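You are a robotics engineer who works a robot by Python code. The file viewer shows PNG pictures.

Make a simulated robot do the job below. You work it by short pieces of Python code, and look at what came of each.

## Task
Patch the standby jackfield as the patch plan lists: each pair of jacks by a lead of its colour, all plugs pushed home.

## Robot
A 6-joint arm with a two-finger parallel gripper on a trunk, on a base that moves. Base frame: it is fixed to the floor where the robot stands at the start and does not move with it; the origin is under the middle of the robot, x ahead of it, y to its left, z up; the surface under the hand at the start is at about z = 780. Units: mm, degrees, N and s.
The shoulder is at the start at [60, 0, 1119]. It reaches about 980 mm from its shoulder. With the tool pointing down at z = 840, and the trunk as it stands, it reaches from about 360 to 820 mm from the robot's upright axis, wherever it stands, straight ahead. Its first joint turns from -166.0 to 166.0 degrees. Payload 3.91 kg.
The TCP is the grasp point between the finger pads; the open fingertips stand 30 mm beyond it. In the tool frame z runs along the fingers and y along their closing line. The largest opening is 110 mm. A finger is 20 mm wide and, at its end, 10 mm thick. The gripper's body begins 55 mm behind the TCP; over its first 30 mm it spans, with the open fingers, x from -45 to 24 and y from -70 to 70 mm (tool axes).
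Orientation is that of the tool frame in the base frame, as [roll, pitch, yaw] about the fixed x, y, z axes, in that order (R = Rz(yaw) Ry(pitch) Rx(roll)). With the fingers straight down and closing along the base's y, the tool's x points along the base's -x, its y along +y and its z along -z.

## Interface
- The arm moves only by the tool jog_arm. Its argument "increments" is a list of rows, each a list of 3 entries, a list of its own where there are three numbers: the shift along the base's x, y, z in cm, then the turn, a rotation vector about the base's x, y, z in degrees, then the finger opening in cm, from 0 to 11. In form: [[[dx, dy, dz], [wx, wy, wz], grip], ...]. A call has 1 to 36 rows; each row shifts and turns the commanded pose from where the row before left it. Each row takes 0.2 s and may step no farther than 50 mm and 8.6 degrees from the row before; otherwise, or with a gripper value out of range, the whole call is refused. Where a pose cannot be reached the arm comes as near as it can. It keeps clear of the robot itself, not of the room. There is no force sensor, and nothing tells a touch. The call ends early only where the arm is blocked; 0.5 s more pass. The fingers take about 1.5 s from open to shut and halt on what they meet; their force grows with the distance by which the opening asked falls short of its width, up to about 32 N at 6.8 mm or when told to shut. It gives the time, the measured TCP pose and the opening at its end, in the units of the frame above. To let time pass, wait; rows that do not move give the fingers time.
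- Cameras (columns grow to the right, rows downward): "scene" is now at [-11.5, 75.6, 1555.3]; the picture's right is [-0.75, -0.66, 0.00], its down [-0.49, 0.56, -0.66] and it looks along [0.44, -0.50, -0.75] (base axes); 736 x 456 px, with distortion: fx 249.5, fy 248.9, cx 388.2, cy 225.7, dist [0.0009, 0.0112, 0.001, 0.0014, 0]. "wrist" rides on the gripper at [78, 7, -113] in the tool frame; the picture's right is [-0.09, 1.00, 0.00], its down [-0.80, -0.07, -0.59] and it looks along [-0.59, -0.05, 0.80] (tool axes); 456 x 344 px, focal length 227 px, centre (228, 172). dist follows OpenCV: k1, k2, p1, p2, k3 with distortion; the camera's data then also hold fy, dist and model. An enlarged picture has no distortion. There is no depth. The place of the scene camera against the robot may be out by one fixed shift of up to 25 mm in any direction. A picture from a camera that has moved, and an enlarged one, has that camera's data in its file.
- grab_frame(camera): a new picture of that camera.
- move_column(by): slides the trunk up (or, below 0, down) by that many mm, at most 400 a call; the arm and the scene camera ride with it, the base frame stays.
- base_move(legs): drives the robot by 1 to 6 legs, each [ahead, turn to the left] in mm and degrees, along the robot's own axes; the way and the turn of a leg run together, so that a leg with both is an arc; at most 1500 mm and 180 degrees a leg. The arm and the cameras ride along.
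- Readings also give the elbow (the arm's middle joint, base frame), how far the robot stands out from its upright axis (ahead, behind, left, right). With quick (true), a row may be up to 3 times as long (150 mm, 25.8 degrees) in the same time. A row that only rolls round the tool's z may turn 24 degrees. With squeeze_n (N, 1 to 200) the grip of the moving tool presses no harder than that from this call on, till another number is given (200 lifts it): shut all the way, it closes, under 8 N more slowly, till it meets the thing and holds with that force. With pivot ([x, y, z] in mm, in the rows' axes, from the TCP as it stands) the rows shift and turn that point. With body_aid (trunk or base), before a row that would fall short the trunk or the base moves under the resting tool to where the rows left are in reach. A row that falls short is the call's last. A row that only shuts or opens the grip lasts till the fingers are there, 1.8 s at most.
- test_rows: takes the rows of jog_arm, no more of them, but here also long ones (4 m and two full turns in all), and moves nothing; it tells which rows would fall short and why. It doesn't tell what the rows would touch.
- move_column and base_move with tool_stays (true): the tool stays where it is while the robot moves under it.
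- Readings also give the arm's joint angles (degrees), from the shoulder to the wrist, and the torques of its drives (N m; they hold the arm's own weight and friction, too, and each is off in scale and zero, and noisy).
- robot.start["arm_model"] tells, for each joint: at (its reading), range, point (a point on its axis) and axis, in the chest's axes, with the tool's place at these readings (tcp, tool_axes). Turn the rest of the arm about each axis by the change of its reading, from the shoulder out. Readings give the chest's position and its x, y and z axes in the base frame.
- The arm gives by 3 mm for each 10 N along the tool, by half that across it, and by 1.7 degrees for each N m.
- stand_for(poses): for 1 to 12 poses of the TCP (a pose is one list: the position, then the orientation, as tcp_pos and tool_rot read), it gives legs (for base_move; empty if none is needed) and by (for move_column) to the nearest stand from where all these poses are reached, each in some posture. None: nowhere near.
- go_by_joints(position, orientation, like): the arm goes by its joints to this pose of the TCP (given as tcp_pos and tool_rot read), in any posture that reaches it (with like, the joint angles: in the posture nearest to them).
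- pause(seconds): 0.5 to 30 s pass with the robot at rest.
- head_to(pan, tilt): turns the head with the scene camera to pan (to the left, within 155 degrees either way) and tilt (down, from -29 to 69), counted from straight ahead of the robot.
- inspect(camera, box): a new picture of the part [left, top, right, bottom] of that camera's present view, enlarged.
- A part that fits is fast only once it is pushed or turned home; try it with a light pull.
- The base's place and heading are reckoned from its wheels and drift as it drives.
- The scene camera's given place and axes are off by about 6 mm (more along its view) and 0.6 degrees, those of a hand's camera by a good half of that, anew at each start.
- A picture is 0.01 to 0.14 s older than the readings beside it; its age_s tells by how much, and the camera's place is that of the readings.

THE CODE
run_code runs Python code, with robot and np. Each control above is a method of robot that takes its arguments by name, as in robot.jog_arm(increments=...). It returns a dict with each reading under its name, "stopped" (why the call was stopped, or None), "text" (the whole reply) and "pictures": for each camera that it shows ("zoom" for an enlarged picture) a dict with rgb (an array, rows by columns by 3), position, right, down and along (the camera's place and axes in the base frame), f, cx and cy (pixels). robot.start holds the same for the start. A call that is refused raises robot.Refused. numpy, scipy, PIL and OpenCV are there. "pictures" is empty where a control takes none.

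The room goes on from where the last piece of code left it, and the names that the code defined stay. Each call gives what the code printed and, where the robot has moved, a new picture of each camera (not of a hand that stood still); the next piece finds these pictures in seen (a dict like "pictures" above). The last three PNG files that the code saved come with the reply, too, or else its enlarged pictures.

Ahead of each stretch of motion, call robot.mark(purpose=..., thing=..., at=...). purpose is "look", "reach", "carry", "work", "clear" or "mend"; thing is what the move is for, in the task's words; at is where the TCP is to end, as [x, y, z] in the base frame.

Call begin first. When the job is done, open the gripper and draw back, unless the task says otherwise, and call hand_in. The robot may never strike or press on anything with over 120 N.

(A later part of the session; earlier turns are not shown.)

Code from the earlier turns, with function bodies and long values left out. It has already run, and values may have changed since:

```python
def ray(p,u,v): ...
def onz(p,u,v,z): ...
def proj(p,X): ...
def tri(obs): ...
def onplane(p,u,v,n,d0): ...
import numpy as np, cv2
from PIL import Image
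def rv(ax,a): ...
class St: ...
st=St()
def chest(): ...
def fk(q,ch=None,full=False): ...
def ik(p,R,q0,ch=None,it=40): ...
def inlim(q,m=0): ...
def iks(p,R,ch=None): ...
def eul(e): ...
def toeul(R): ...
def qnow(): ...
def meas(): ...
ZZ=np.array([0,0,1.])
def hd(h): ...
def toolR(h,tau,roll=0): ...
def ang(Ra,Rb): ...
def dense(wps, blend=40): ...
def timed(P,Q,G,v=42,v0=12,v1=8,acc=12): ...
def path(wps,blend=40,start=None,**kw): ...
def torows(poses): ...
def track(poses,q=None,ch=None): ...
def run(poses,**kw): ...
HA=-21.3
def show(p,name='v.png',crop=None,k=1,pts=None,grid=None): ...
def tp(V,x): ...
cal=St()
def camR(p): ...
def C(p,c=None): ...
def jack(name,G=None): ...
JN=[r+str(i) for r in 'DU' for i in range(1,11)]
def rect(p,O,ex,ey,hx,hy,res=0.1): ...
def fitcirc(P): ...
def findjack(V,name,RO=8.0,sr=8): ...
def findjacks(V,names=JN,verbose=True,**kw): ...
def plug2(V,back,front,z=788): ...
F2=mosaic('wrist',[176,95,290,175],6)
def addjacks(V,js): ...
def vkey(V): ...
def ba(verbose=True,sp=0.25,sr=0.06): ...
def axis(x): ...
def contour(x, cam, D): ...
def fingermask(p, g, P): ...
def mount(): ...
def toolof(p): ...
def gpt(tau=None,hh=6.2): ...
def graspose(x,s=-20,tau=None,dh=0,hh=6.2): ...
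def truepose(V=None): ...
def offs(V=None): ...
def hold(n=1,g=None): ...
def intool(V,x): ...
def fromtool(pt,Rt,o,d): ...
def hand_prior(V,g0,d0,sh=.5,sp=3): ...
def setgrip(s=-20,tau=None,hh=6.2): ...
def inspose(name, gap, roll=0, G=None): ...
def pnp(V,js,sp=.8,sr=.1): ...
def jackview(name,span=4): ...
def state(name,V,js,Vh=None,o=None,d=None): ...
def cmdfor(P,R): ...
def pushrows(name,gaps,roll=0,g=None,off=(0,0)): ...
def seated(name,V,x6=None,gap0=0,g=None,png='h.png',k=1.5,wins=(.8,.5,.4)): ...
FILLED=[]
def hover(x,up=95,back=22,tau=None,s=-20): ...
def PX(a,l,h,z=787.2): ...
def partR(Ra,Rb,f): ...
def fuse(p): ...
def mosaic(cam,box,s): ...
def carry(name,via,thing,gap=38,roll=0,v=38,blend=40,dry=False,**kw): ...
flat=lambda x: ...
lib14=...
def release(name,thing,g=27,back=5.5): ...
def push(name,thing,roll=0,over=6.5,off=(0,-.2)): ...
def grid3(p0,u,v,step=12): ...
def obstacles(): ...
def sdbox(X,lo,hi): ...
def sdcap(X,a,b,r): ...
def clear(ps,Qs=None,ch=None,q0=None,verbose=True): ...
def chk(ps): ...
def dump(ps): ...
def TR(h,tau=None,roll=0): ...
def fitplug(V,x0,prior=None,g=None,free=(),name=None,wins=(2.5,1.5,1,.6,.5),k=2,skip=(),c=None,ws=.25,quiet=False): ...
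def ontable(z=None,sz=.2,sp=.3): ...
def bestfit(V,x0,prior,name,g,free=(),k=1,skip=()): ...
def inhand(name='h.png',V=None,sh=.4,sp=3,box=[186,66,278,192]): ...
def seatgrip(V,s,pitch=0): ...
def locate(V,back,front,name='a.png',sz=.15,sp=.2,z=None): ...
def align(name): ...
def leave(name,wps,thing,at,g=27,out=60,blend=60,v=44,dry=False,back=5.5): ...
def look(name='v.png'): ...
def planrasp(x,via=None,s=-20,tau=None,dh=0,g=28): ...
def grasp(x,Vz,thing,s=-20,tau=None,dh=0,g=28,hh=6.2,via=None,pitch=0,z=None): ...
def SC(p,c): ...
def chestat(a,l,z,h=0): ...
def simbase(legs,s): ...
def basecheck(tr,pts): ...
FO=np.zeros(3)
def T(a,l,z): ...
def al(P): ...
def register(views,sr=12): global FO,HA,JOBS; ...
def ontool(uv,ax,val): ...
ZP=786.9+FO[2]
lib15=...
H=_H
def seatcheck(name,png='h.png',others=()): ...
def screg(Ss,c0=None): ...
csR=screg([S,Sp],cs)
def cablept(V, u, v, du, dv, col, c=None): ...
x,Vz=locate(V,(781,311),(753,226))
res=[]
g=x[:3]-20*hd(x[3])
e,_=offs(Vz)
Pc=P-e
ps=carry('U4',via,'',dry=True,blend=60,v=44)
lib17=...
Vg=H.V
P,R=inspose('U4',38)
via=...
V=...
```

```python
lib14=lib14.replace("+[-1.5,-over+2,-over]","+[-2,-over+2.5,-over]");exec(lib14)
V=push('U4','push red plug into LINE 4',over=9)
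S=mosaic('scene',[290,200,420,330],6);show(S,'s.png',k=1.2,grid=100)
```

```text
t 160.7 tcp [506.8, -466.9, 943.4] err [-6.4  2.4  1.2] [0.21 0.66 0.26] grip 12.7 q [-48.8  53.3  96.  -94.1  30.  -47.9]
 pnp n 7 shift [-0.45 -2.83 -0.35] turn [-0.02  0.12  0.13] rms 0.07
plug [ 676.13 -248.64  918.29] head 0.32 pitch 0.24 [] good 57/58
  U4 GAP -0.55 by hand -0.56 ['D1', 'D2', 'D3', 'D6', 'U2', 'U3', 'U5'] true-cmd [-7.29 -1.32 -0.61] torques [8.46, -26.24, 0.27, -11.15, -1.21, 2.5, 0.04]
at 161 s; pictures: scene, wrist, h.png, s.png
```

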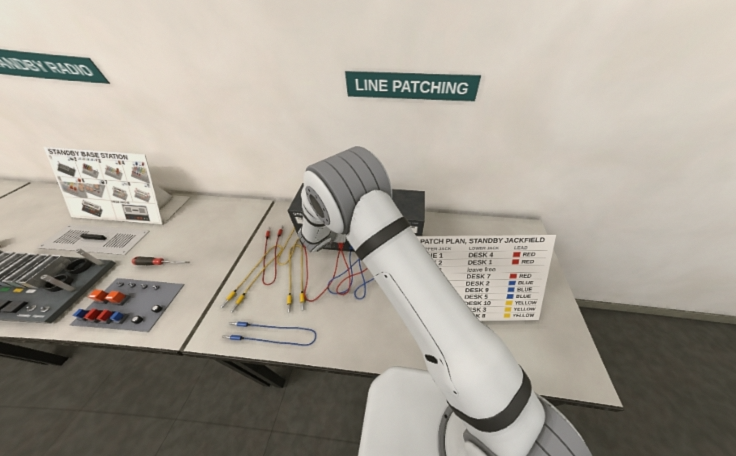

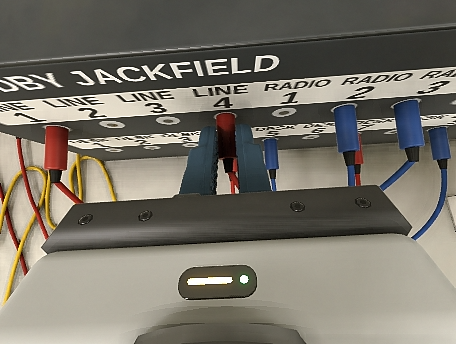

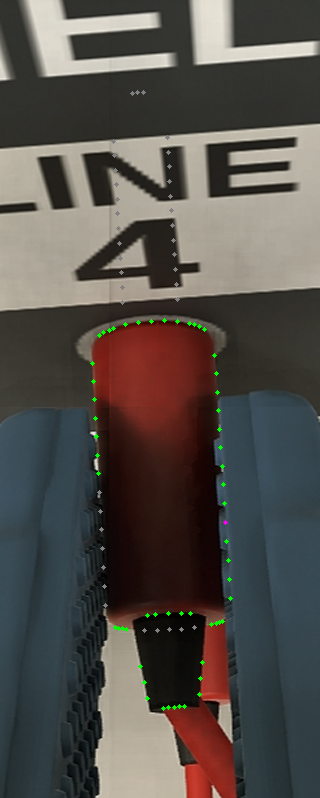

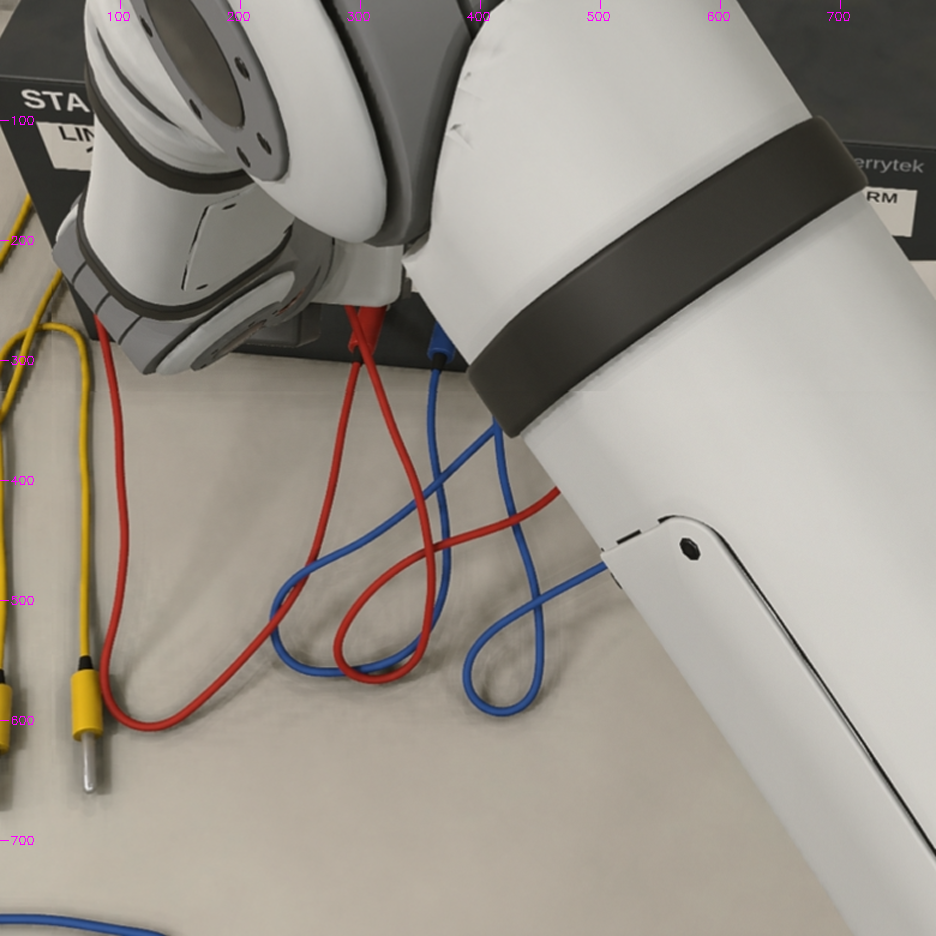

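```python
FILLED.append('U4')
Hsave=(H.o.copy(),H.d.copy(),H.g.copy());setgrip()
ch=chestat(-10,120,1119)
for n,rolls in (('D10',(-35,-42,-50,-58)),('U10',(-40,-48,-56,-64)),('U9',(-20,-30)),('D8',(0,-10)),('U8',(0,-10)),('D1',(0,)),('U2',(0,)),('D3',(0,))):
    for roll in rolls:
        ps=[(*inspose(n,gp,roll),13) for gp in (80,60,38,20,0)]
        sol=[q for q in iks(*ps[-1][:2],ch) if q[4]>0];q=sol[0]
        o=clear(ps,q0=q,ch=ch,verbose=False)
        print(n,roll,np.round(q),['%s/%s %.0f'%(*k,v) for v,k,i in o if v<30 and k!=('box','finger')])
for nm,xx in dict(Y1a=PX(410,66,173),Y1b=PX(421,107,169),Y2b=PX(850,2,2),R2a=PX(756,52,8),R2b=PX(755,95,8),B3=PX(350,0,85),Y3=PX(440,-155,198)).items():
    P,R=graspose(xx);sol=[q for q in iks(P,R,ch) if q[4]>0];o=clear([(P,R,28)],sol[:1],ch,verbose=False)
    print(nm,np.round(sol[0]),['%s/%s %.0f'%(*k,v) for v,k,i in o if v<30])
H.o,H.d,H.g=Hsave
```

```text
D10 -35 [ 50.  73.  59. 107.  17.  16.] ['card/body -3', 'plugs/finger 6']
D10 -42 [ 49.  73.  62. 133.  18. -15.] ['card/body 2', 'plugs/finger 2', 'plugs/cam 28']
D10 -50 [ 48.  73.  65. 154.  23. -40.] ['plugs/finger -2', 'plugs/cam 7', 'card/body 8', 'plugs/body 27']
D10 -58 [ 47.  74.  66. 166.  29. -57.] ['plugs/finger -7', 'plugs/cam -3', 'card/body 16', 'plugs/body 24', 'table/body 28']
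U10 -40 [ 49.  65.  66. 114.  15.   6.] ['card/body -4', 'card/finger 26']
U10 -48 [ 48.  65.  69. 144.  18. -29.] ['card/body 1', 'plugs/body 28']
U10 -56 [ 48.  65.  71. 162.  24. -51.] ['card/body 8', 'plugs/body 24']
U10 -64 [ 47.  66.  73. 171.  31. -65.] ['card/body 17', 'plugs/body 27']
U9 -20 [50. 63. 64. 70. 24. 63.] ['card/body 17']
U9 -30 [48. 61. 70. 95. 17. 31.] ['card/body 25']
D8 0 [50. 71. 58. 64. 37. 81.] ['plugs/body 5', 'plugs/finger 13']
D8 -10 [49. 68. 65. 75. 28. 63.] ['plugs/body 6', 'plugs/finger 13']
U8 0 [50. 64. 61. 59. 40. 87.] ['plugs/finger 13']
U8 -10 [49. 60. 68. 66. 30. 73.] ['plugs/finger 13']
D1 0 [ 28.  52. 107. 134.  28.  22.] ['plugs/body 5', 'plugs/finger 18']
U2 0 [ 32.  44. 105. 111.  24.  43.] ['plugs/finger 13']
D3 0 [ 36.  55.  98. 113.  27.  37.] ['plugs/body 5', 'plugs/finger 13']
Y1a [ 8. 61. 97. -1. 67. -0.] []
Y1b [ 5. 61. 96.  5. 68.  3.] []
Y2b [ 11.  68.  76. 131.  12.  39.] ['box/body 15', 'box/wrist 18', 'box/fore 23']
R2a [ 10.  60.  98. 149.  25.  15.] []
R2b [  5.  60. 100. 158.  25.  11.] []
B3 [ 46.  55. 121.  46.  48.   4.] []
Y3 [ 21.  65.  84. -28.  71. -20.] ['plugs/wrist -13', 'plugs/fore -8', 'box/wrist 13', 'box/fore 18']
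at 161 s; pictures: none, as the robot has not moved
```

```python
Sh=mosaic('scene',[295,200,365,270],6);sh=SC(Sh,csR)
Vq=mosaic('wrist',[0,0,456,195],3);js=findjacks(Vq,[n for n in JN if n not in FILLED],RO=8.4,sr=7,verbose=False);x6=pnp(Vq,js);Rt,pt=toolof(C(Vq,cal.c+x6))
def overlay(Sh,sh,pt,Rt,name,k=2.5):
    im=np.ascontiguousarray(cv2.resize(Sh['rgb'],None,fx=k,fy=k,interpolation=cv2.INTER_CUBIC));im=np.clip(255*(im/255.)**.75,0,255).astype(np.uint8)
    for lo,hi,col in (([-45,-57,-110],[27,57,-55],(0,255,0)),([-26,-57,-110],[26,57,-55],(255,0,255))):
        cs_=np.array([[x,y,z] for x in(lo[0],hi[0]) for y in(lo[1],hi[1]) for z in(lo[2],hi[2])]);uv=proj(sh,pt+cs_@Rt.T)*k
        for i in range(8):
            for b in (1,2,4):
                if not i&b: cv2.line(im,tuple(map(int,uv[i])),tuple(map(int,uv[i|b])),col,1)
    Image.fromarray(im).save(name)
overlay(Sh,sh,pt,Rt,'a.png')
```

```text
pnp n 5 shift [-0.43 -2.93 -0.39] turn [-0.02  0.1   0.11] rms 0.10
at 161 s; pictures: a.png
```

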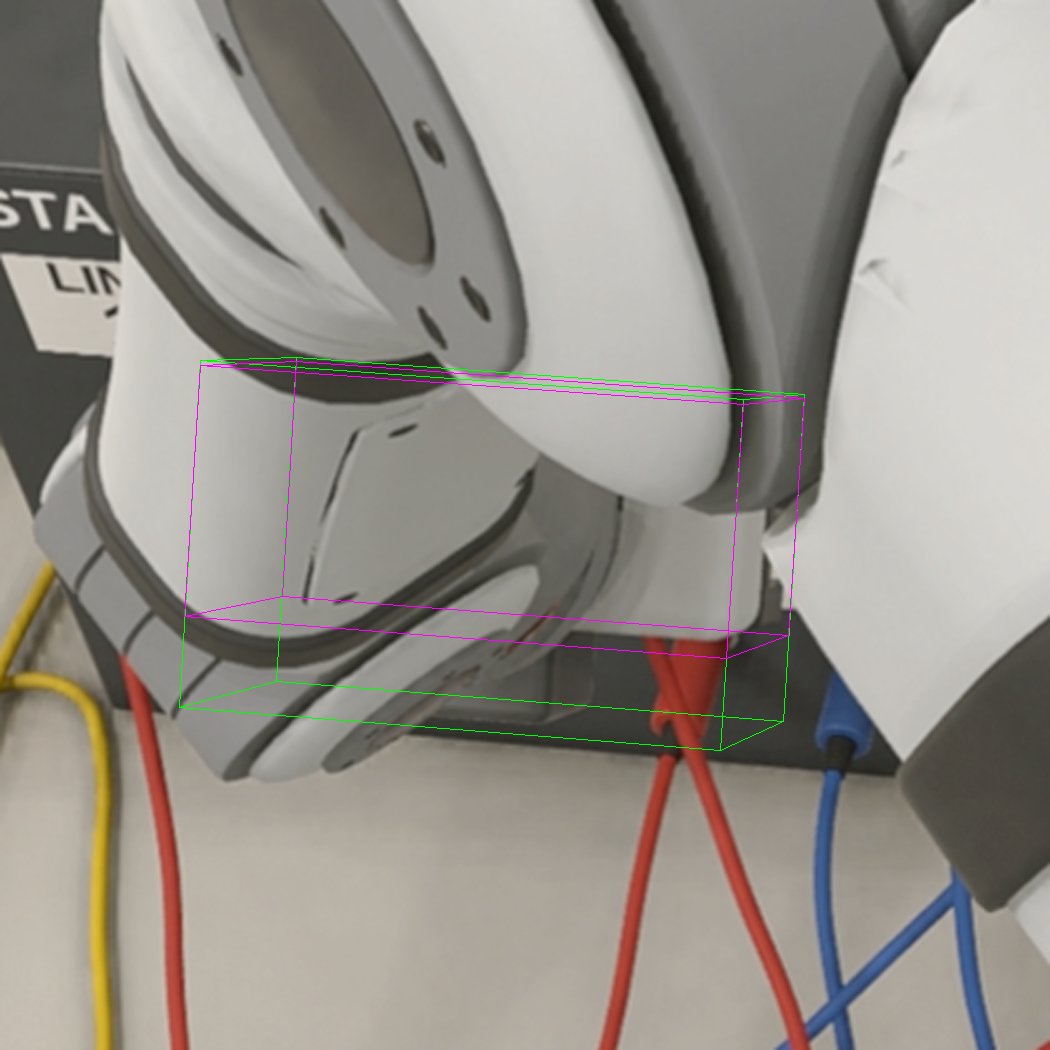

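```python
pF=C(F2);RtF,ptF=toolof(pF)
for uv in [(443.5,171),(500,165),(535,185),(552,240),(561,280),(608,286),(630,335),(645,400),(680,475)]:
    o,d=ray(pF,*uv);o=RtF.T@(o-ptF);d=RtF.T@d;X=o+d*(9-o[0])/d[0];print(uv,np.round([X[1]-16.3,X[2]],1))
lib15=lib15.replace("min(sdbox(Y*[1,s,1],[-10,g/2,-55],[10,g/2+16,30]).min() for s in(-1,1))","min(sdbox(Y*[1,s,1],[-10,g/2,z0],[10,g/2+t,z1]).min() for s in(-1,1) for z0,z1,t in((8,30,12),(-55,8,19)))")
lib15=lib15.replace("body=sdbox(Y,[-45,-57,-110],[27,57,-55]).min()","body=min(sdbox(Y,[-25,-57,-110],[25,57,-55]).min(),sdbox(Y,[-45,-22,-110],[0,22,-55]).min())")
open('lib15.py','w').write(lib15);exec(lib15)
setgrip()
for stand in ((-10,120,1119),(0,0,1119)):
  ch=chestat(*stand);print(stand)
  for n,rolls in (('D10',(-30,-36,-42,-48)),('U10',(-36,-42,-48,-54))):
    for roll in rolls:
        ps=[(*inspose(n,gp,roll),13) for gp in (80,60,38,20,0)]+[(*inspose(n,0,roll),21)]
        sol=[q for q in iks(*ps[-1][:2],ch) if q[4]>0];q=sol[0]
        o=clear(ps,q0=q,ch=ch,verbose=False)
        print(n,roll,np.round(q),['%s/%s %.0f@%d'%(*k,v,i) for v,k,i in o if v<30 and k!=('box','finger')])
H.o,H.d,H.g=Hsave
```

```text
(443.5, 171) [ 0.9 31.6]
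(500, 165) [ 7.5 32. ]
(535, 185) [10.8 26. ]
(552, 240) [10.8 12.6]
(561, 280) [10.5  4.1]
(608, 286) [14.8  2.2]
(630, 335) [15.2 -7.2]
(645, 400) [ 14.5 -18. ]
(680, 475) [ 15.1 -28.9]
(-10, 120, 1119)
D10 -30 [51. 74. 56. 89. 19. 37.] ['card/body -0@0', 'plugs/finger 1@5']
D10 -36 [ 50.  73.  59. 111.  17.  11.] ['plugs/finger -2@5', 'card/body 5@0']
D10 -42 [ 49.  73.  62. 133.  18. -15.] ['plugs/finger -5@5', 'card/body 12@0', 'plugs/cam 28@4']
D10 -48 [ 48.  73.  64. 150.  21. -35.] ['plugs/finger -8@5', 'plugs/cam 12@4', 'card/body 18@0', 'plugs/body 29@4']
U10 -36 [50. 65. 63. 97. 16. 26.] ['card/body -1@2', 'card/finger 20@0']
U10 -42 [ 49.  65.  66. 122.  15.  -3.] ['card/body 6@2', 'card/finger 25@0']
U10 -48 [ 48.  65.  69. 144.  18. -29.] ['card/body 12@2', 'card/finger 29@0', 'plugs/body 29@4']
U10 -54 [ 48.  65.  71. 158.  22. -46.] ['card/body 18@2', 'plugs/body 26@4']
(0, 0, 1119)
D10 -30 [ 44.  62.  84. 140.  22. -13.] ['card/body -0@0', 'plugs/finger 1@5']
D10 -36 [ 43.  62.  86. 155.  25. -30.] ['plugs/finger -2@5', 'card/body 5@0']
D10 -42 [ 42.  63.  88. 165.  29. -43.] ['plugs/finger -5@5', 'card/body 12@0', 'plugs/cam 28@4']
D10 -48 [ 41.  64.  89. 173.  34. -54.] ['plugs/finger -8@5', 'plugs/cam 12@4', 'card/body 18@0', 'plugs/body 29@4']
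U10 -36 [ 43.  54.  89. 148.  20. -23.] ['card/body -1@2', 'card/finger 20@0']
U10 -42 [ 42.  54.  91. 162.  24. -40.] ['card/body 6@2', 'card/finger 25@0']
U10 -48 [ 41.  55.  93. 172.  29. -52.] ['card/body 12@2', 'card/finger 29@0', 'plugs/body 29@4']
U10 -54 [ 40.  55.  94. 178.  35. -62.] ['card/body 18@2', 'plugs/body 26@4']
at 161 s; pictures: none, as the robot has not moved
```

```python
lib15=lib15.replace("((8,30,12),(-55,8,19))","((4,30,11),(-55,4,15.5))").replace("for s in (5,15,25,33,42)])","for s in (5,12,19,26,32,38)])")
open('lib15.py','w').write(lib15);exec(lib15)
Sl=mosaic('scene',[170,330,310,410],5);show(Sl,'a.png',grid=50,k=1.5)
cp,cR=chest();Pt=cp+cR@np.array([450,0,80.]);Rt_=cR@toolR(180,0)
wps=[(T(545,-370,1100),TR(-60,32),30),(T(520,-530,1210),TR(-125,15),30),(Pt,Rt_,30)]
rel,s0=release('U4','',27,8)
ps=rel+path([(s0[0]-65*s0[1][:,2],s0[1],28)]+wps,start=s0,blend=90,v=49,v0=10)
Qs=chk(ps);o=clear(ps[3:],Qs[3:])
s_=SC(Sl,csR);print(np.round(al(onz(s_,565,282,0))),np.round(al(onz(s_,520,280,0))))
if min(v for v,k,i in o if k[0] in('card',))>25:
    robot.mark(purpose='clear',thing='plug in LINE 4; hand up for driving',at=list(Pt))
    r=run(ps)
```

```text
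rows 29 ikerr 0.00 inlim True min|q6| 31 maxdq [ 3.  3.  3. 11.  4.  4.] qend [ -0.  -0. 114.   0.  66.   0.]
 clear: ['plugs/finger -8@0', 'box/finger 11@1']
 clear: ['plugs/finger 16@0', 'box/finger 32@0']
[293. 110.  -0.] [289. 160.  -0.]
t 167.2 tcp [225.0, -810.3, 1260.8] err [-0.   1.4  0.6] [-0.22 -0.03 -0.01] grip 30.1 q [ -0.4  -0.8 114.6  -0.2  66.    0.5]
at 167 s; pictures: scene, wrist, a.png
```

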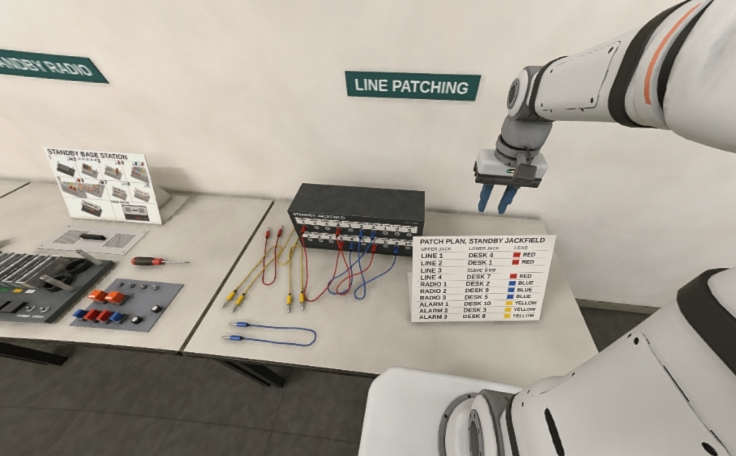

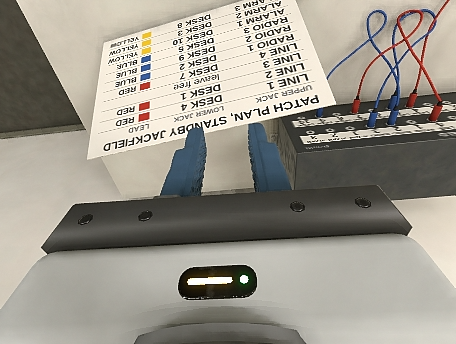

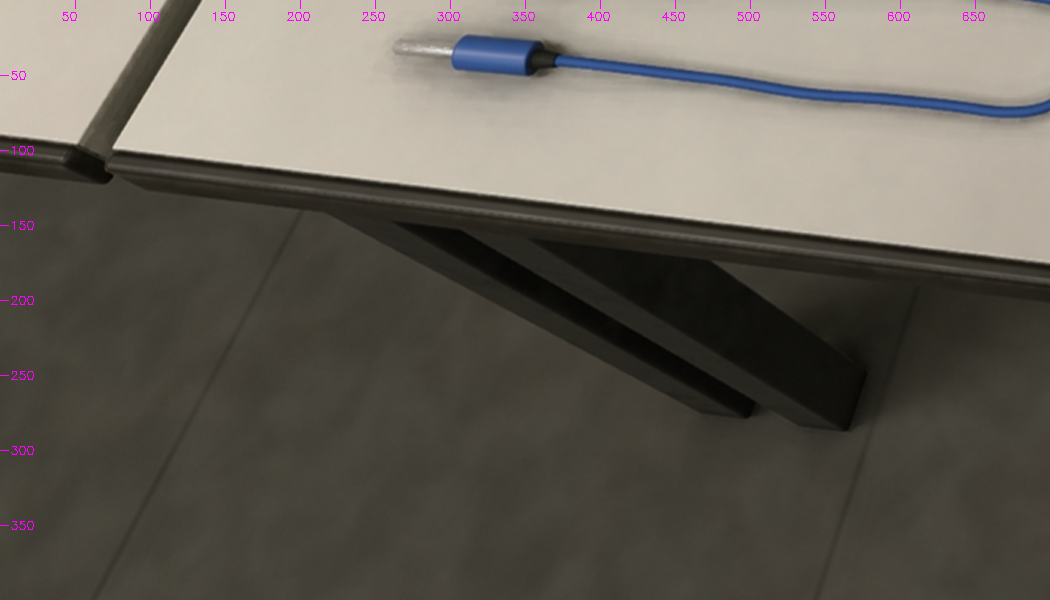

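```python
rb=st.r['robot x, y, heading'];s0_=(*al(np.array([rb[0],rb[1],999.]))[:2],rb[2]-HA)
legs=[[0,113],[668,0],[232,-111.3],[55,0]]
tr=simbase(legs,s0_);basecheck(tr,dict(l1=(286,105),l2=(286,160),l3=(286,225),legR=(286,-1050)))
robot.mark(purpose='reach',thing='yellow lead for ALARM 1 - DESK 10',at=list(T(435,120,1260)))
r=robot.base_move(legs=legs);st.r=r;print(r['text'])
st.r=robot.head_to(pan=-25,tilt=50)
st.p,st.R=meas()
```

```text
l1 43.0; l2 43.0; l3 43.0; legR 100.0; deck max a 262.6231994742575 end [-19.54 123.34   0.03]
t: 182.5
tcp_pos: [463.9, 48.3, 1261.0]
tool_rot: [-179.8, 0.2, 163.5]
grip_width: 30.1
joint angles: [-0.3, -0.8, 0.0, 114.6, -0.2, 66.0, 0.3]
joint torques: [-0.12, -9.18, 0.35, -8.44, -0.01, -0.04, 0.0]
elbow: [124.0, 147.3, 1578.5]
trunk travel left (down, up): [-604.0, 6.0]
robot x, y, heading: [38.7, 175.8, -16.7]
stands out: [491.0, 260.0, 263.0, 263.0]
chest position: [36.7, 174.8, 1178.7]
chest axes: [[0.9584, -0.2856, 0.0002], [0.2856, 0.9584, -0.0001], [-0.0002, 0.0001, 1.0]]
head pan, tilt: [8.0, 47.9]
cut short: leg 3
at 184 s; pictures: scene, wrist
```

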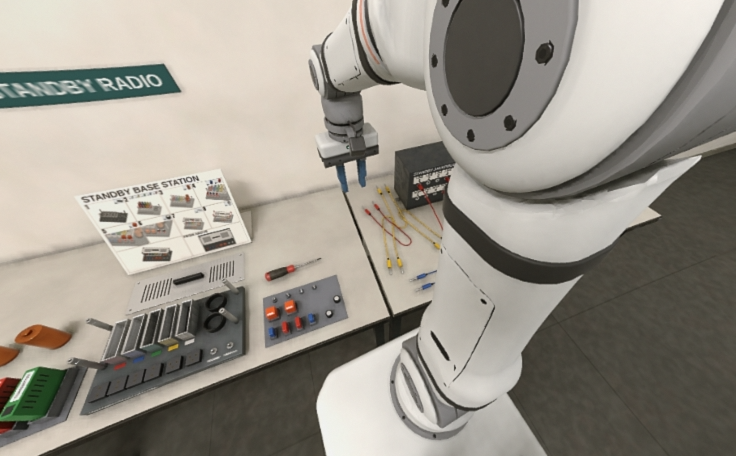

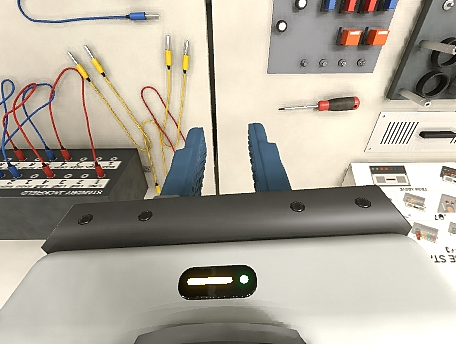

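```python
Vj=mosaic('wrist',[0,120,160,200],6);show(Vj,'c.png',grid=100,pts=proj(C(Vj),[jack(n) for n in JN]))
register([Vj],sr=18)
show(Vj,'b.png',grid=100,pts=proj(C(Vj),[jack(n) for n in JN]))
rb=st.r['robot x, y, heading'];print(al(np.array([rb[0],rb[1],999.])),rb[2]-HA)
```

```text
register 2 [  3.15 -28.57  -0.01   0.58] rms 0.07031007767132075
register 3 [  3.16 -28.58  -0.01   0.63] rms 0.09077216488078386
FO [  1.53 -37.6    0.36] HA -20.802370491428
[-41.04 212.69 998.64] 4.302370491428
at 184 s; pictures: c.png, b.png
```

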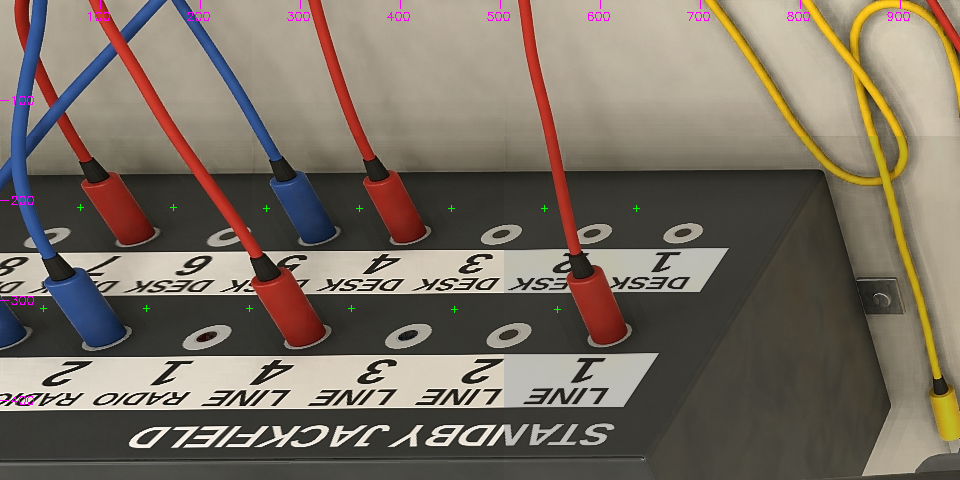

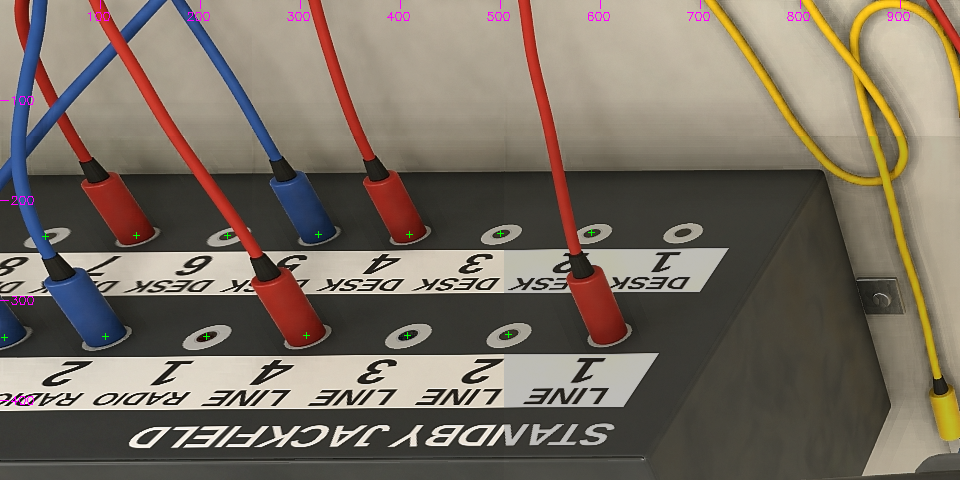

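```python
sh_=cal.G[4]*hd(cal.G[3]+90);cal.G[:3]+=sh_;FO=FO+sh_
register([Vj],sr=6)
show(Vj,'b.png',grid=100,pts=proj(C(Vj),[jack(n) for n in JN]))
rb=st.r['robot x, y, heading'];print(al(np.array([rb[0],rb[1],999.])),rb[2]-HA)
ZP=786.9+FO[2]
V=look()
print('edge',al(onz(C(V),0,0,780))) 
setgrip()
cp,cR=chest()
for dz in (0,-60,-120):
  ch=(cp+dz*ZZ,cR);print(dz)
  for n,rolls in (('D10',(-42,-48)),('U10',(-50,-56)),('U9',(-25,)),('D8',(0,-15)),('U8',(0,-15))):
    for roll in rolls:
        P,R=inspose(n,-9,roll);sol=[q for q in iks(P,R,ch) if q[4]>0]
        print('  ',n,roll,np.round(sol[0]) if sol else None)
```

```text
register 6 [-0.   -0.07 -0.08  0.02] rms 0.13734244424546999
register 6 [-0.01 -0.07 -0.08  0.03] rms 0.13650637771021276
FO [16.56  2.21  0.29] HA -20.776492956977588
[-40.88 170.15 998.71] 4.276492956977588
edge [ 317.27 -271.84  779.71]
0
   D10 -42 None
   D10 -48 [ 53. 100.  15.  70.  11.  47.]
   U10 -50 [ 53.  83.  38. 113.  11.   3.]
   U10 -56 [ 52.  83.  41. 144.  13. -33.]
   U9 -25 [54. 81. 36. 53. 25. 79.]
   D8 0 None
   D8 -15 [53. 87. 35. 57. 29. 81.]
   U8 0 None
   U8 -15 [53. 77. 44. 55. 30. 83.]
-60
   D10 -42 [54. 88. 29. 66. 14. 54.]
   D10 -48 [53. 86. 34. 99. 11. 17.]
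   U10 -50 [ 53.  76.  44. 104.  10.  11.]
   U10 -56 [ 52.  76.  47. 140.  12. -29.]
   U9 -25 [54. 74. 40. 49. 27. 83.]
   D8 0 None
   D8 -15 [53. 79. 43. 56. 29. 82.]
   U8 0 [ 55.  81.  23.  44.  52. 109.]
   U8 -15 [53. 71. 47. 51. 32. 88.]
-120
   D10 -42 [54. 79. 37. 65. 15. 56.]
   D10 -48 [53. 78. 41. 95. 11. 22.]
   U10 -50 [53. 70. 47. 86. 10. 30.]
   U10 -56 [ 52.  70.  50. 128.  10. -17.]
   U9 -25 [54. 69. 41. 44. 30. 89.]
   D8 0 [ 55.  83.  22.  44.  52. 108.]
   D8 -15 [53. 72. 46. 53. 31. 86.]
   U8 0 [ 55.  77.  24.  42.  55. 112.]
   U8 -15 [53. 66. 47. 46. 35. 94.]
at 184 s; pictures: b.png, v.png
```

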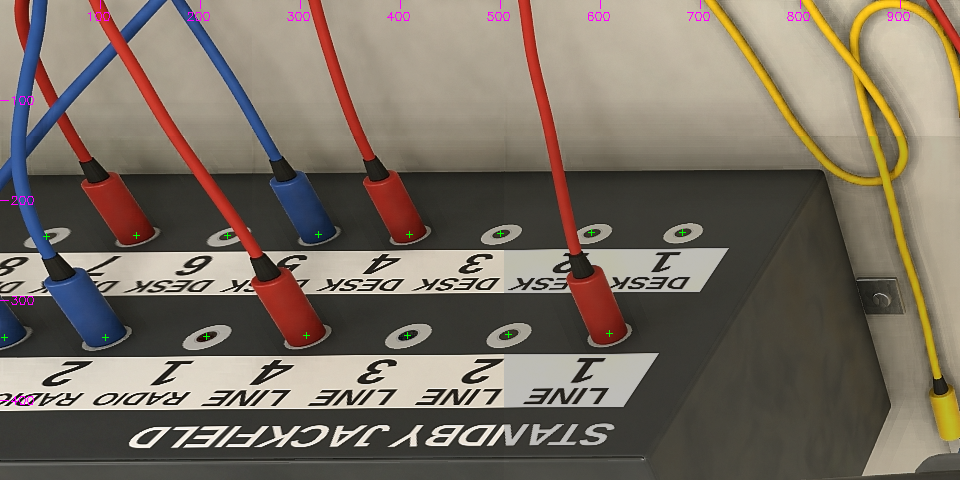

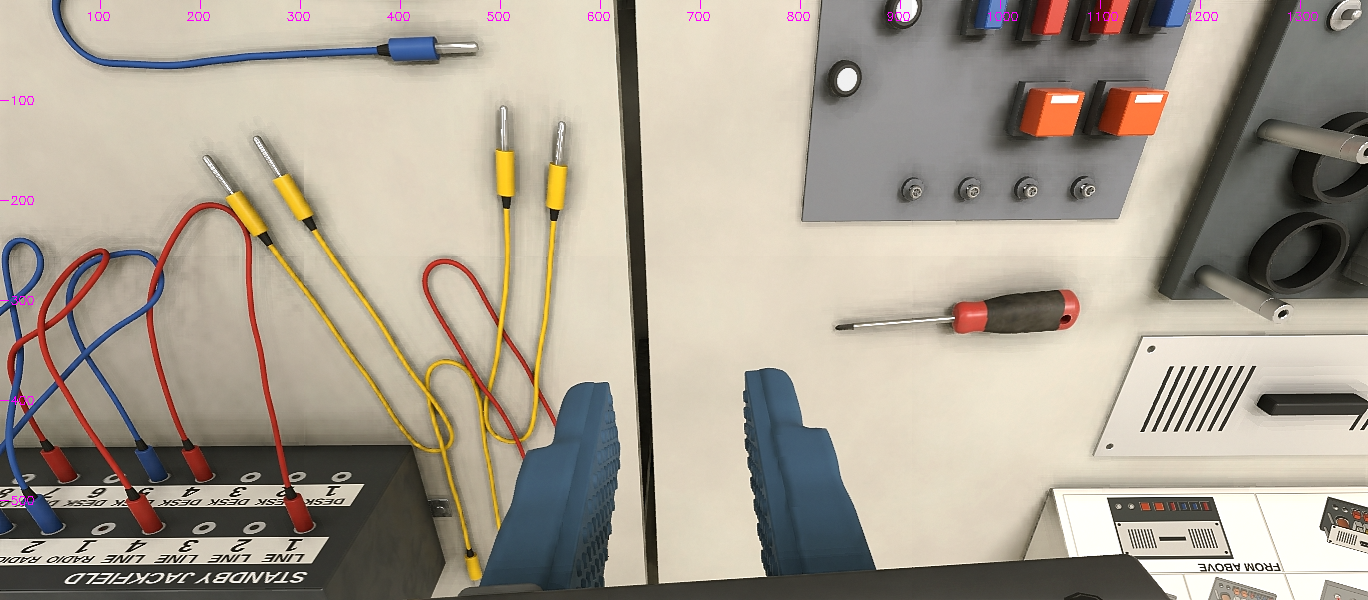

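```python
rb=st.r['robot x, y, heading'];s0_=(*al(np.array([rb[0],rb[1],999.]))[:2],rb[2]-HA)
legs=[[-140,0],[0,-44],[182,39.7]]
tr=simbase(legs,s0_);basecheck(tr,dict(l1=(286,105),l2=(286,160),l3=(286,225)))
robot.mark(purpose='mend',thing='stand that landed too far left for DESK 10',at=list(T(440,100,1260)))
r=robot.base_move(legs=legs);st.r=r;print(r['text'])
st.p,st.R=meas()
Vj=mosaic('wrist',[0,120,180,200],6)
show(Vj,'c.png',grid=100,pts=proj(C(Vj),[jack(n) for n in JN]))
rb=st.r['robot x, y, heading'];print(al(np.array([rb[0],rb[1],999.])),rb[2]-HA)
```

```text
l1 36.0; l2 36.0; l3 36.0; deck max a 150.3481922411972 end [-12.72  99.07  -0.02]
t: 189.9
tcp_pos: [450.1, -69.6, 1259.8]
tool_rot: [-180.0, 0.3, 159.3]
grip_width: 30.1
joint angles: [-0.3, -0.8, 0.0, 114.7, -0.1, 65.8, 0.0]
joint torques: [-0.12, -9.12, 0.27, -8.39, -0.01, -0.03, 0.04]
elbow: [114.6, 57.5, 1578.7]
trunk travel left (down, up): [-604.0, 6.0]
robot x, y, heading: [29.5, 89.6, -21.0]
stands out: [492.0, 260.0, 263.0, 263.0]
chest position: [31.3, 89.1, 1179.3]
chest axes: [[0.9337, -0.358, -0.0001], [0.358, 0.9337, -0.0004], [0.0002, 0.0003, 1.0]]
head pan, tilt: [-24.9, 50.0]
[-18.9   86.3  998.71] -0.22350704302241198
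at 190 s; pictures: scene, wrist, c.png
```

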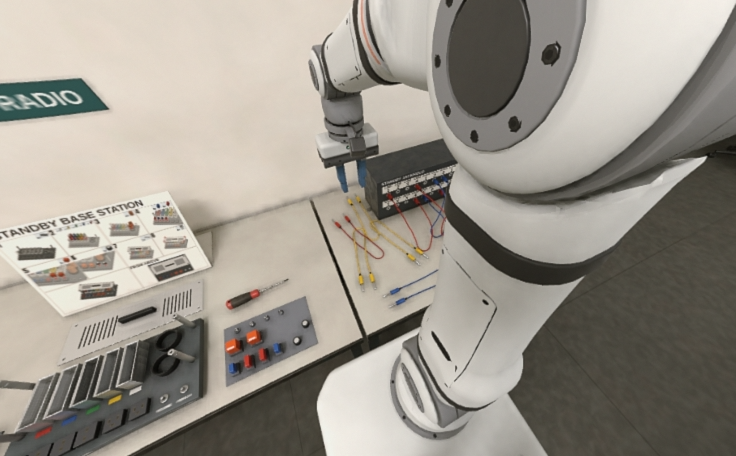

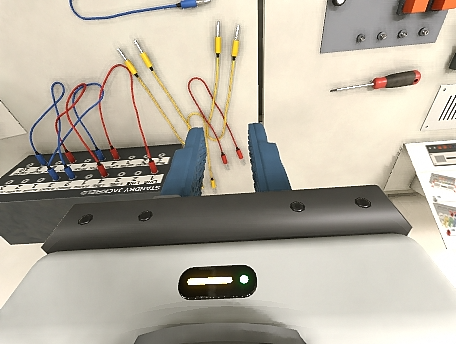

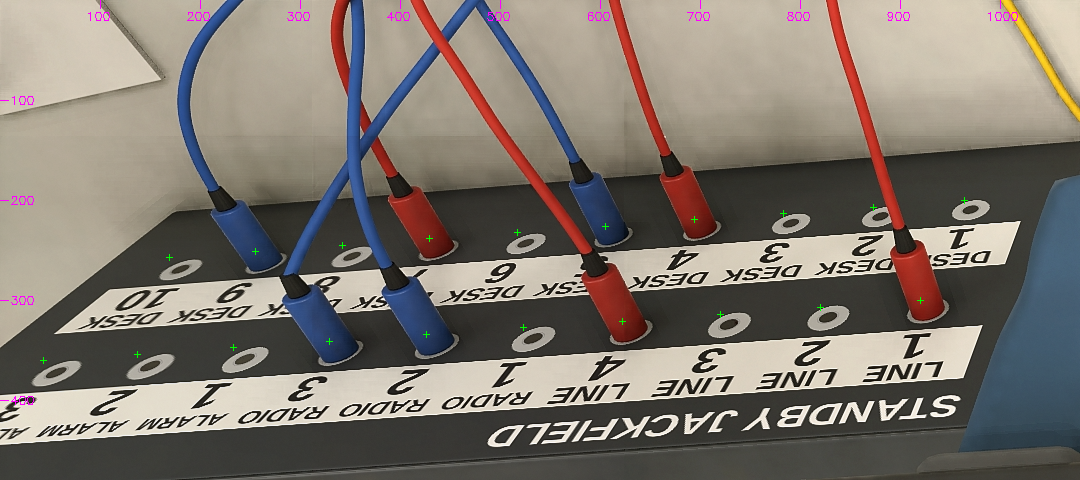

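```python
register([Vj],sr=14)
show(Vj,'b.png',grid=100,pts=proj(C(Vj),[jack(n) for n in JN]))
rb=st.r['robot x, y, heading'];print(al(np.array([rb[0],rb[1],999.])),rb[2]-HA)
ZP=786.9+FO[2]
setgrip()
for n,rolls in (('D10',(-42,-48)),('U10',(-50,-56)),('U9',(-25,)),('D8',(0,)),('U8',(0,)),('D1',(0,))):
    for roll in rolls:
        print('  ',n,roll,[np.round([q for q in iks(*inspose(n,gp,roll)) if q[4]>0][0]) for gp in (70,-9)])
V=look()
print('foot corner',al(onz(C(Vj),162,78,783)))
Y1a,_=locate(V,(654,156),(657,110),name=None);Y1b,_=locate(V,(703,166),(711,120),name=None)
```

```text
register 11 [ 4.87 -0.35  0.15  0.27] rms 0.12100210650922608
register 12 [ 4.88 -0.36  0.15  0.27] rms 0.11588916293361949
FO [19.79 -0.92  0.43] HA -20.50708464243865
[-22.62  88.18 998.57] -0.4929153575613512
   D10 -42 [array([ 51.,  73.,  76., 149.,  29., -33.]), array([ 45.,  79.,  60., 147.,  20., -27.])]
   D10 -48 [array([ 50.,  74.,  77., 157.,  34., -45.]), array([ 45.,  79.,  62., 161.,  24., -44.])]
   U10 -50 [array([ 50.,  64.,  83., 158.,  32., -46.]), array([ 45.,  70.,  69., 162.,  23., -46.])]
   U10 -56 [array([ 49.,  65.,  84., 165.,  37., -56.]), array([ 44.,  71.,  70., 171.,  28., -58.])]
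   U9 -25 [array([ 51.,  60.,  83., 114.,  23.,  12.]), array([45., 66., 69., 99., 18., 32.])]
   D8 0 [array([52., 70., 74., 82., 35., 57.]), array([47., 76., 58., 71., 33., 74.])]
   U8 0 [array([52., 61., 78., 76., 35., 64.]), array([47., 68., 63., 66., 35., 80.])]
   D1 0 [array([ 28.,  56., 116., 147.,  39.,   6.]), array([ 24.,  60., 103., 145.,  30.,  14.])]
foot corner [ 603.58 -511.24  782.57]
plug [411.07  66.5  786.88] head 172.43 pitch -0.02 [] good 87/87
plug [421.16 106.68 786.89] head 167.82 pitch -0.03 [] good 80/87
at 190 s; pictures: b.png, v.png
```

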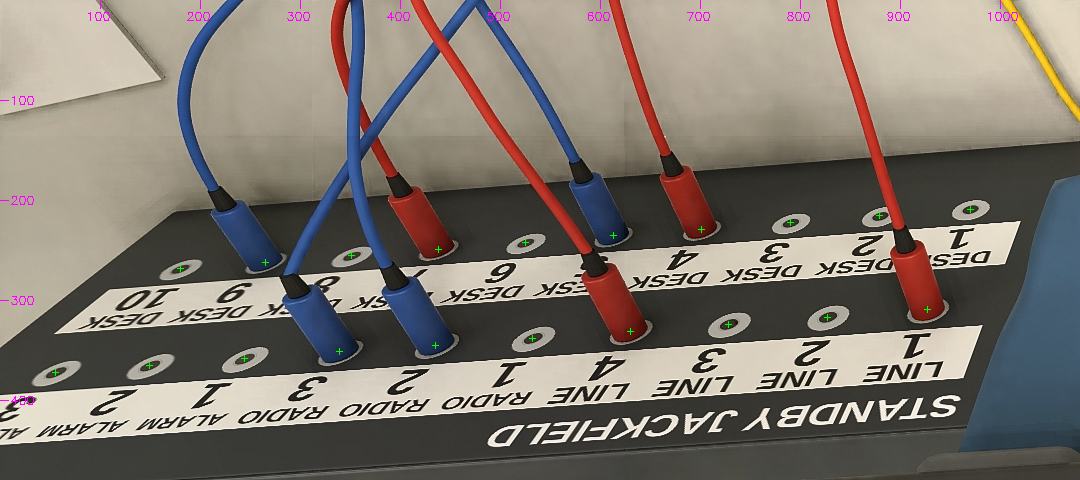

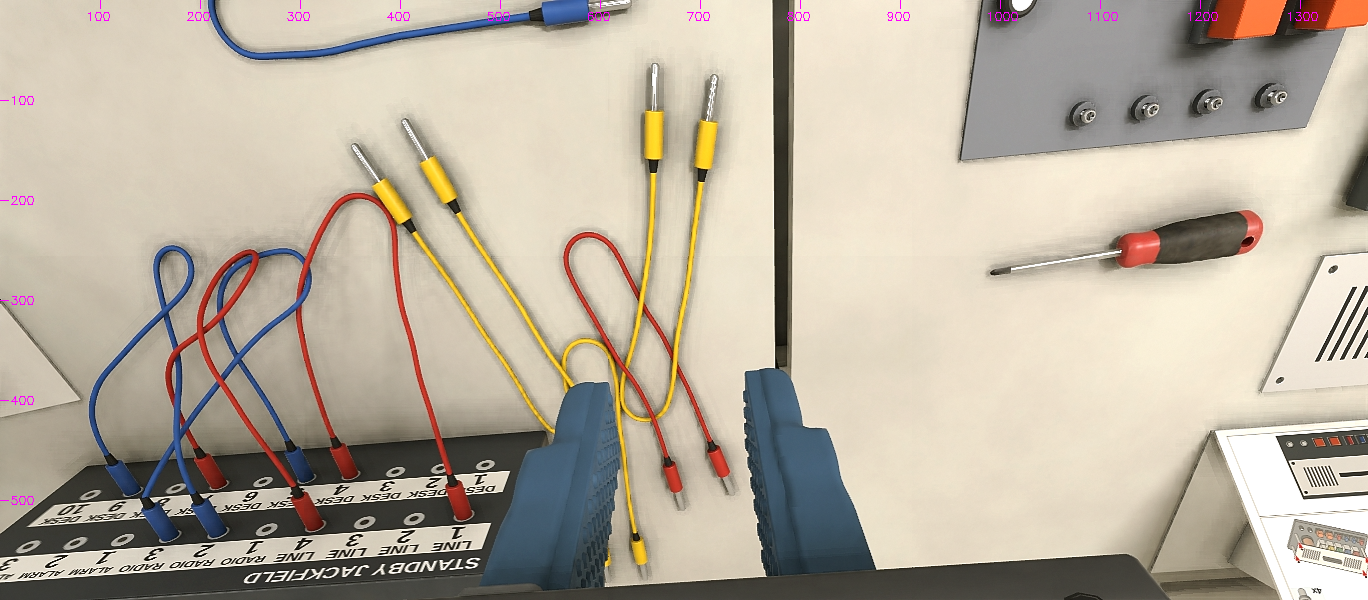

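```python
E0=np.array([-.6,-.4,-.3])
Ph,Rh=hover(Y1a,up=90,back=20)
ps=path([(Ph-E0,Rh,29)],v=46);chk(ps)
robot.mark(purpose='reach',thing='yellow lead plug for DESK 8',at=list(graspose(Y1a)[0]))
r=run(ps)
def relocate(x,name='a.png'):
    W=mosaic('wrist',[0,0,456,344],1);b,f=proj(C(W),[x[:3]-32*hd(x[3]),x[:3]]);return locate(W,b,f,name=name)
x,Vz=relocate(Y1a)
if fitplug.score>35: grasp(x,Vz,'yellow lead plug for DESK 8')
```

```text
rows 12 ikerr 0.00 inlim True min|q6| 64 maxdq [1. 7. 5. 0. 2. 0.] qend [ 4. 59. 93.  2. 73.  1.]
 clear: []
t 192.7 tcp [475.0, -108.0, 899.7] err [-1.5 -0.3 -0. ] [0.05 0.09 0.08] grip 30.1 q [ 4.4 59.  92.7  2.  73.2  1.4]
plug [409.7   67.56 786.97] head 172.35 pitch 0.23 [] good 91/92
rows 6 ikerr 0.00 inlim True min|q6| 65 maxdq [0. 3. 1. 0. 2. 0.] qend [ 4. 69. 91.  3. 65.  1.]
 clear: ['table/body 37@5']
t 194.9 tcp [457.5, -98.1, 811.9] err [-1.2 -1.3  2.2] [-0.15  0.13  0.08] grip 12.3 q [ 4.1 68.8 90.8  2.4 65.5  1.2]
plug [410.09  67.69 786.54] head 172.21 pitch 0.06 [29.59] good 71/71
 in hand [ 8.05 -0.   40.73] [0.71 0.   0.71] grip point [-6.07 -0.05 26.57] plug z 787.0 ls 29.59
at 195 s; pictures: scene, wrist, a.png, h.png
```

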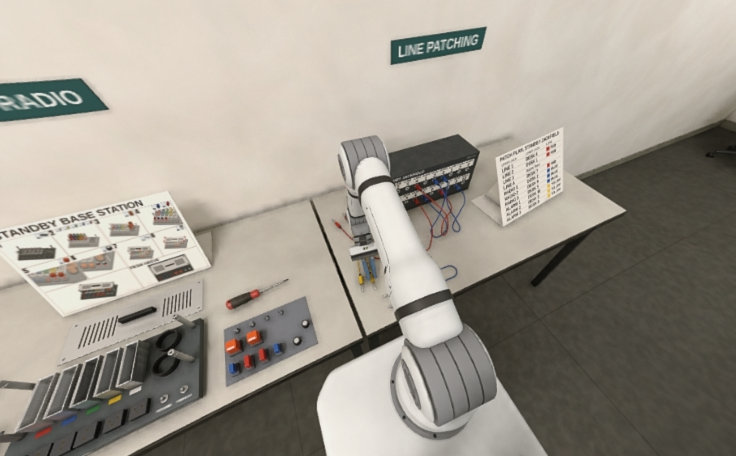

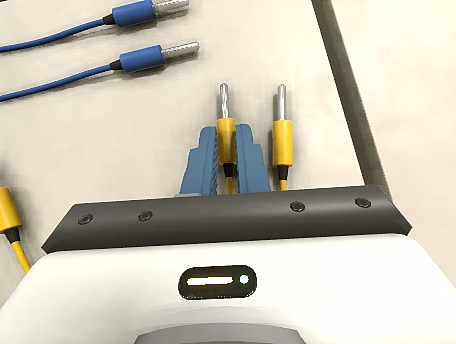

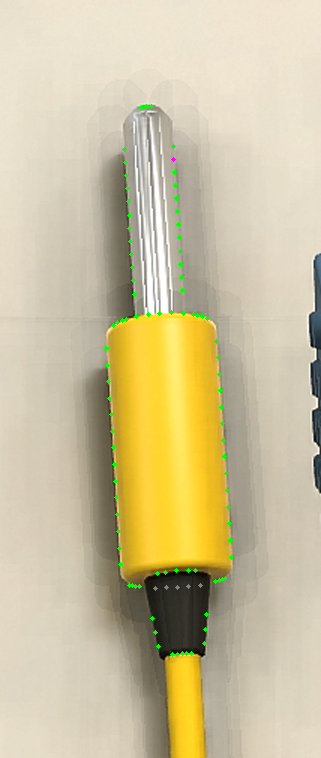

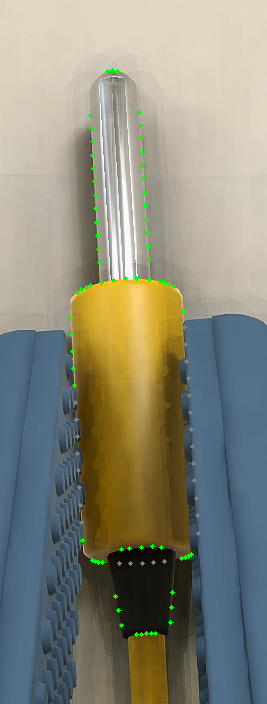

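```python
def byrear(a,l,z,R): return T(a,l,z)-R@(H.o-42*H.d)
R1_=TR(150);R2_=TR(80)
ps=path([(byrear(452,75,930,R1_),R1_),(byrear(452,97,1385,R2_),R2_)],blend=60,v=48,v0=10,v1=6,acc=10)
chk(ps)
robot.mark(purpose='carry',thing='yellow lead lifted clear of the pile, for DESK 8',at=list(ps[-1][0]))
r=run(ps)
S=mosaic('scene',[280,60,480,320],4);show(S,'s.png',grid=100)
```

```text
rows 17 ikerr 0.00 inlim True min|q6| 66 maxdq [1. 6. 3. 4. 3. 8.] qend [ 17.  -0. 100.  44.  89.  77.]
 clear: []
t 198.8 tcp [480.7, -64.8, 1408.4] err [-0.3 -2.8 -0.1] [0.04 0.06 0.08] grip 12.3 q [17.6  0.1 99.7 44.4 88.9 77.3]
at 199 s; pictures: scene, wrist, s.png
```

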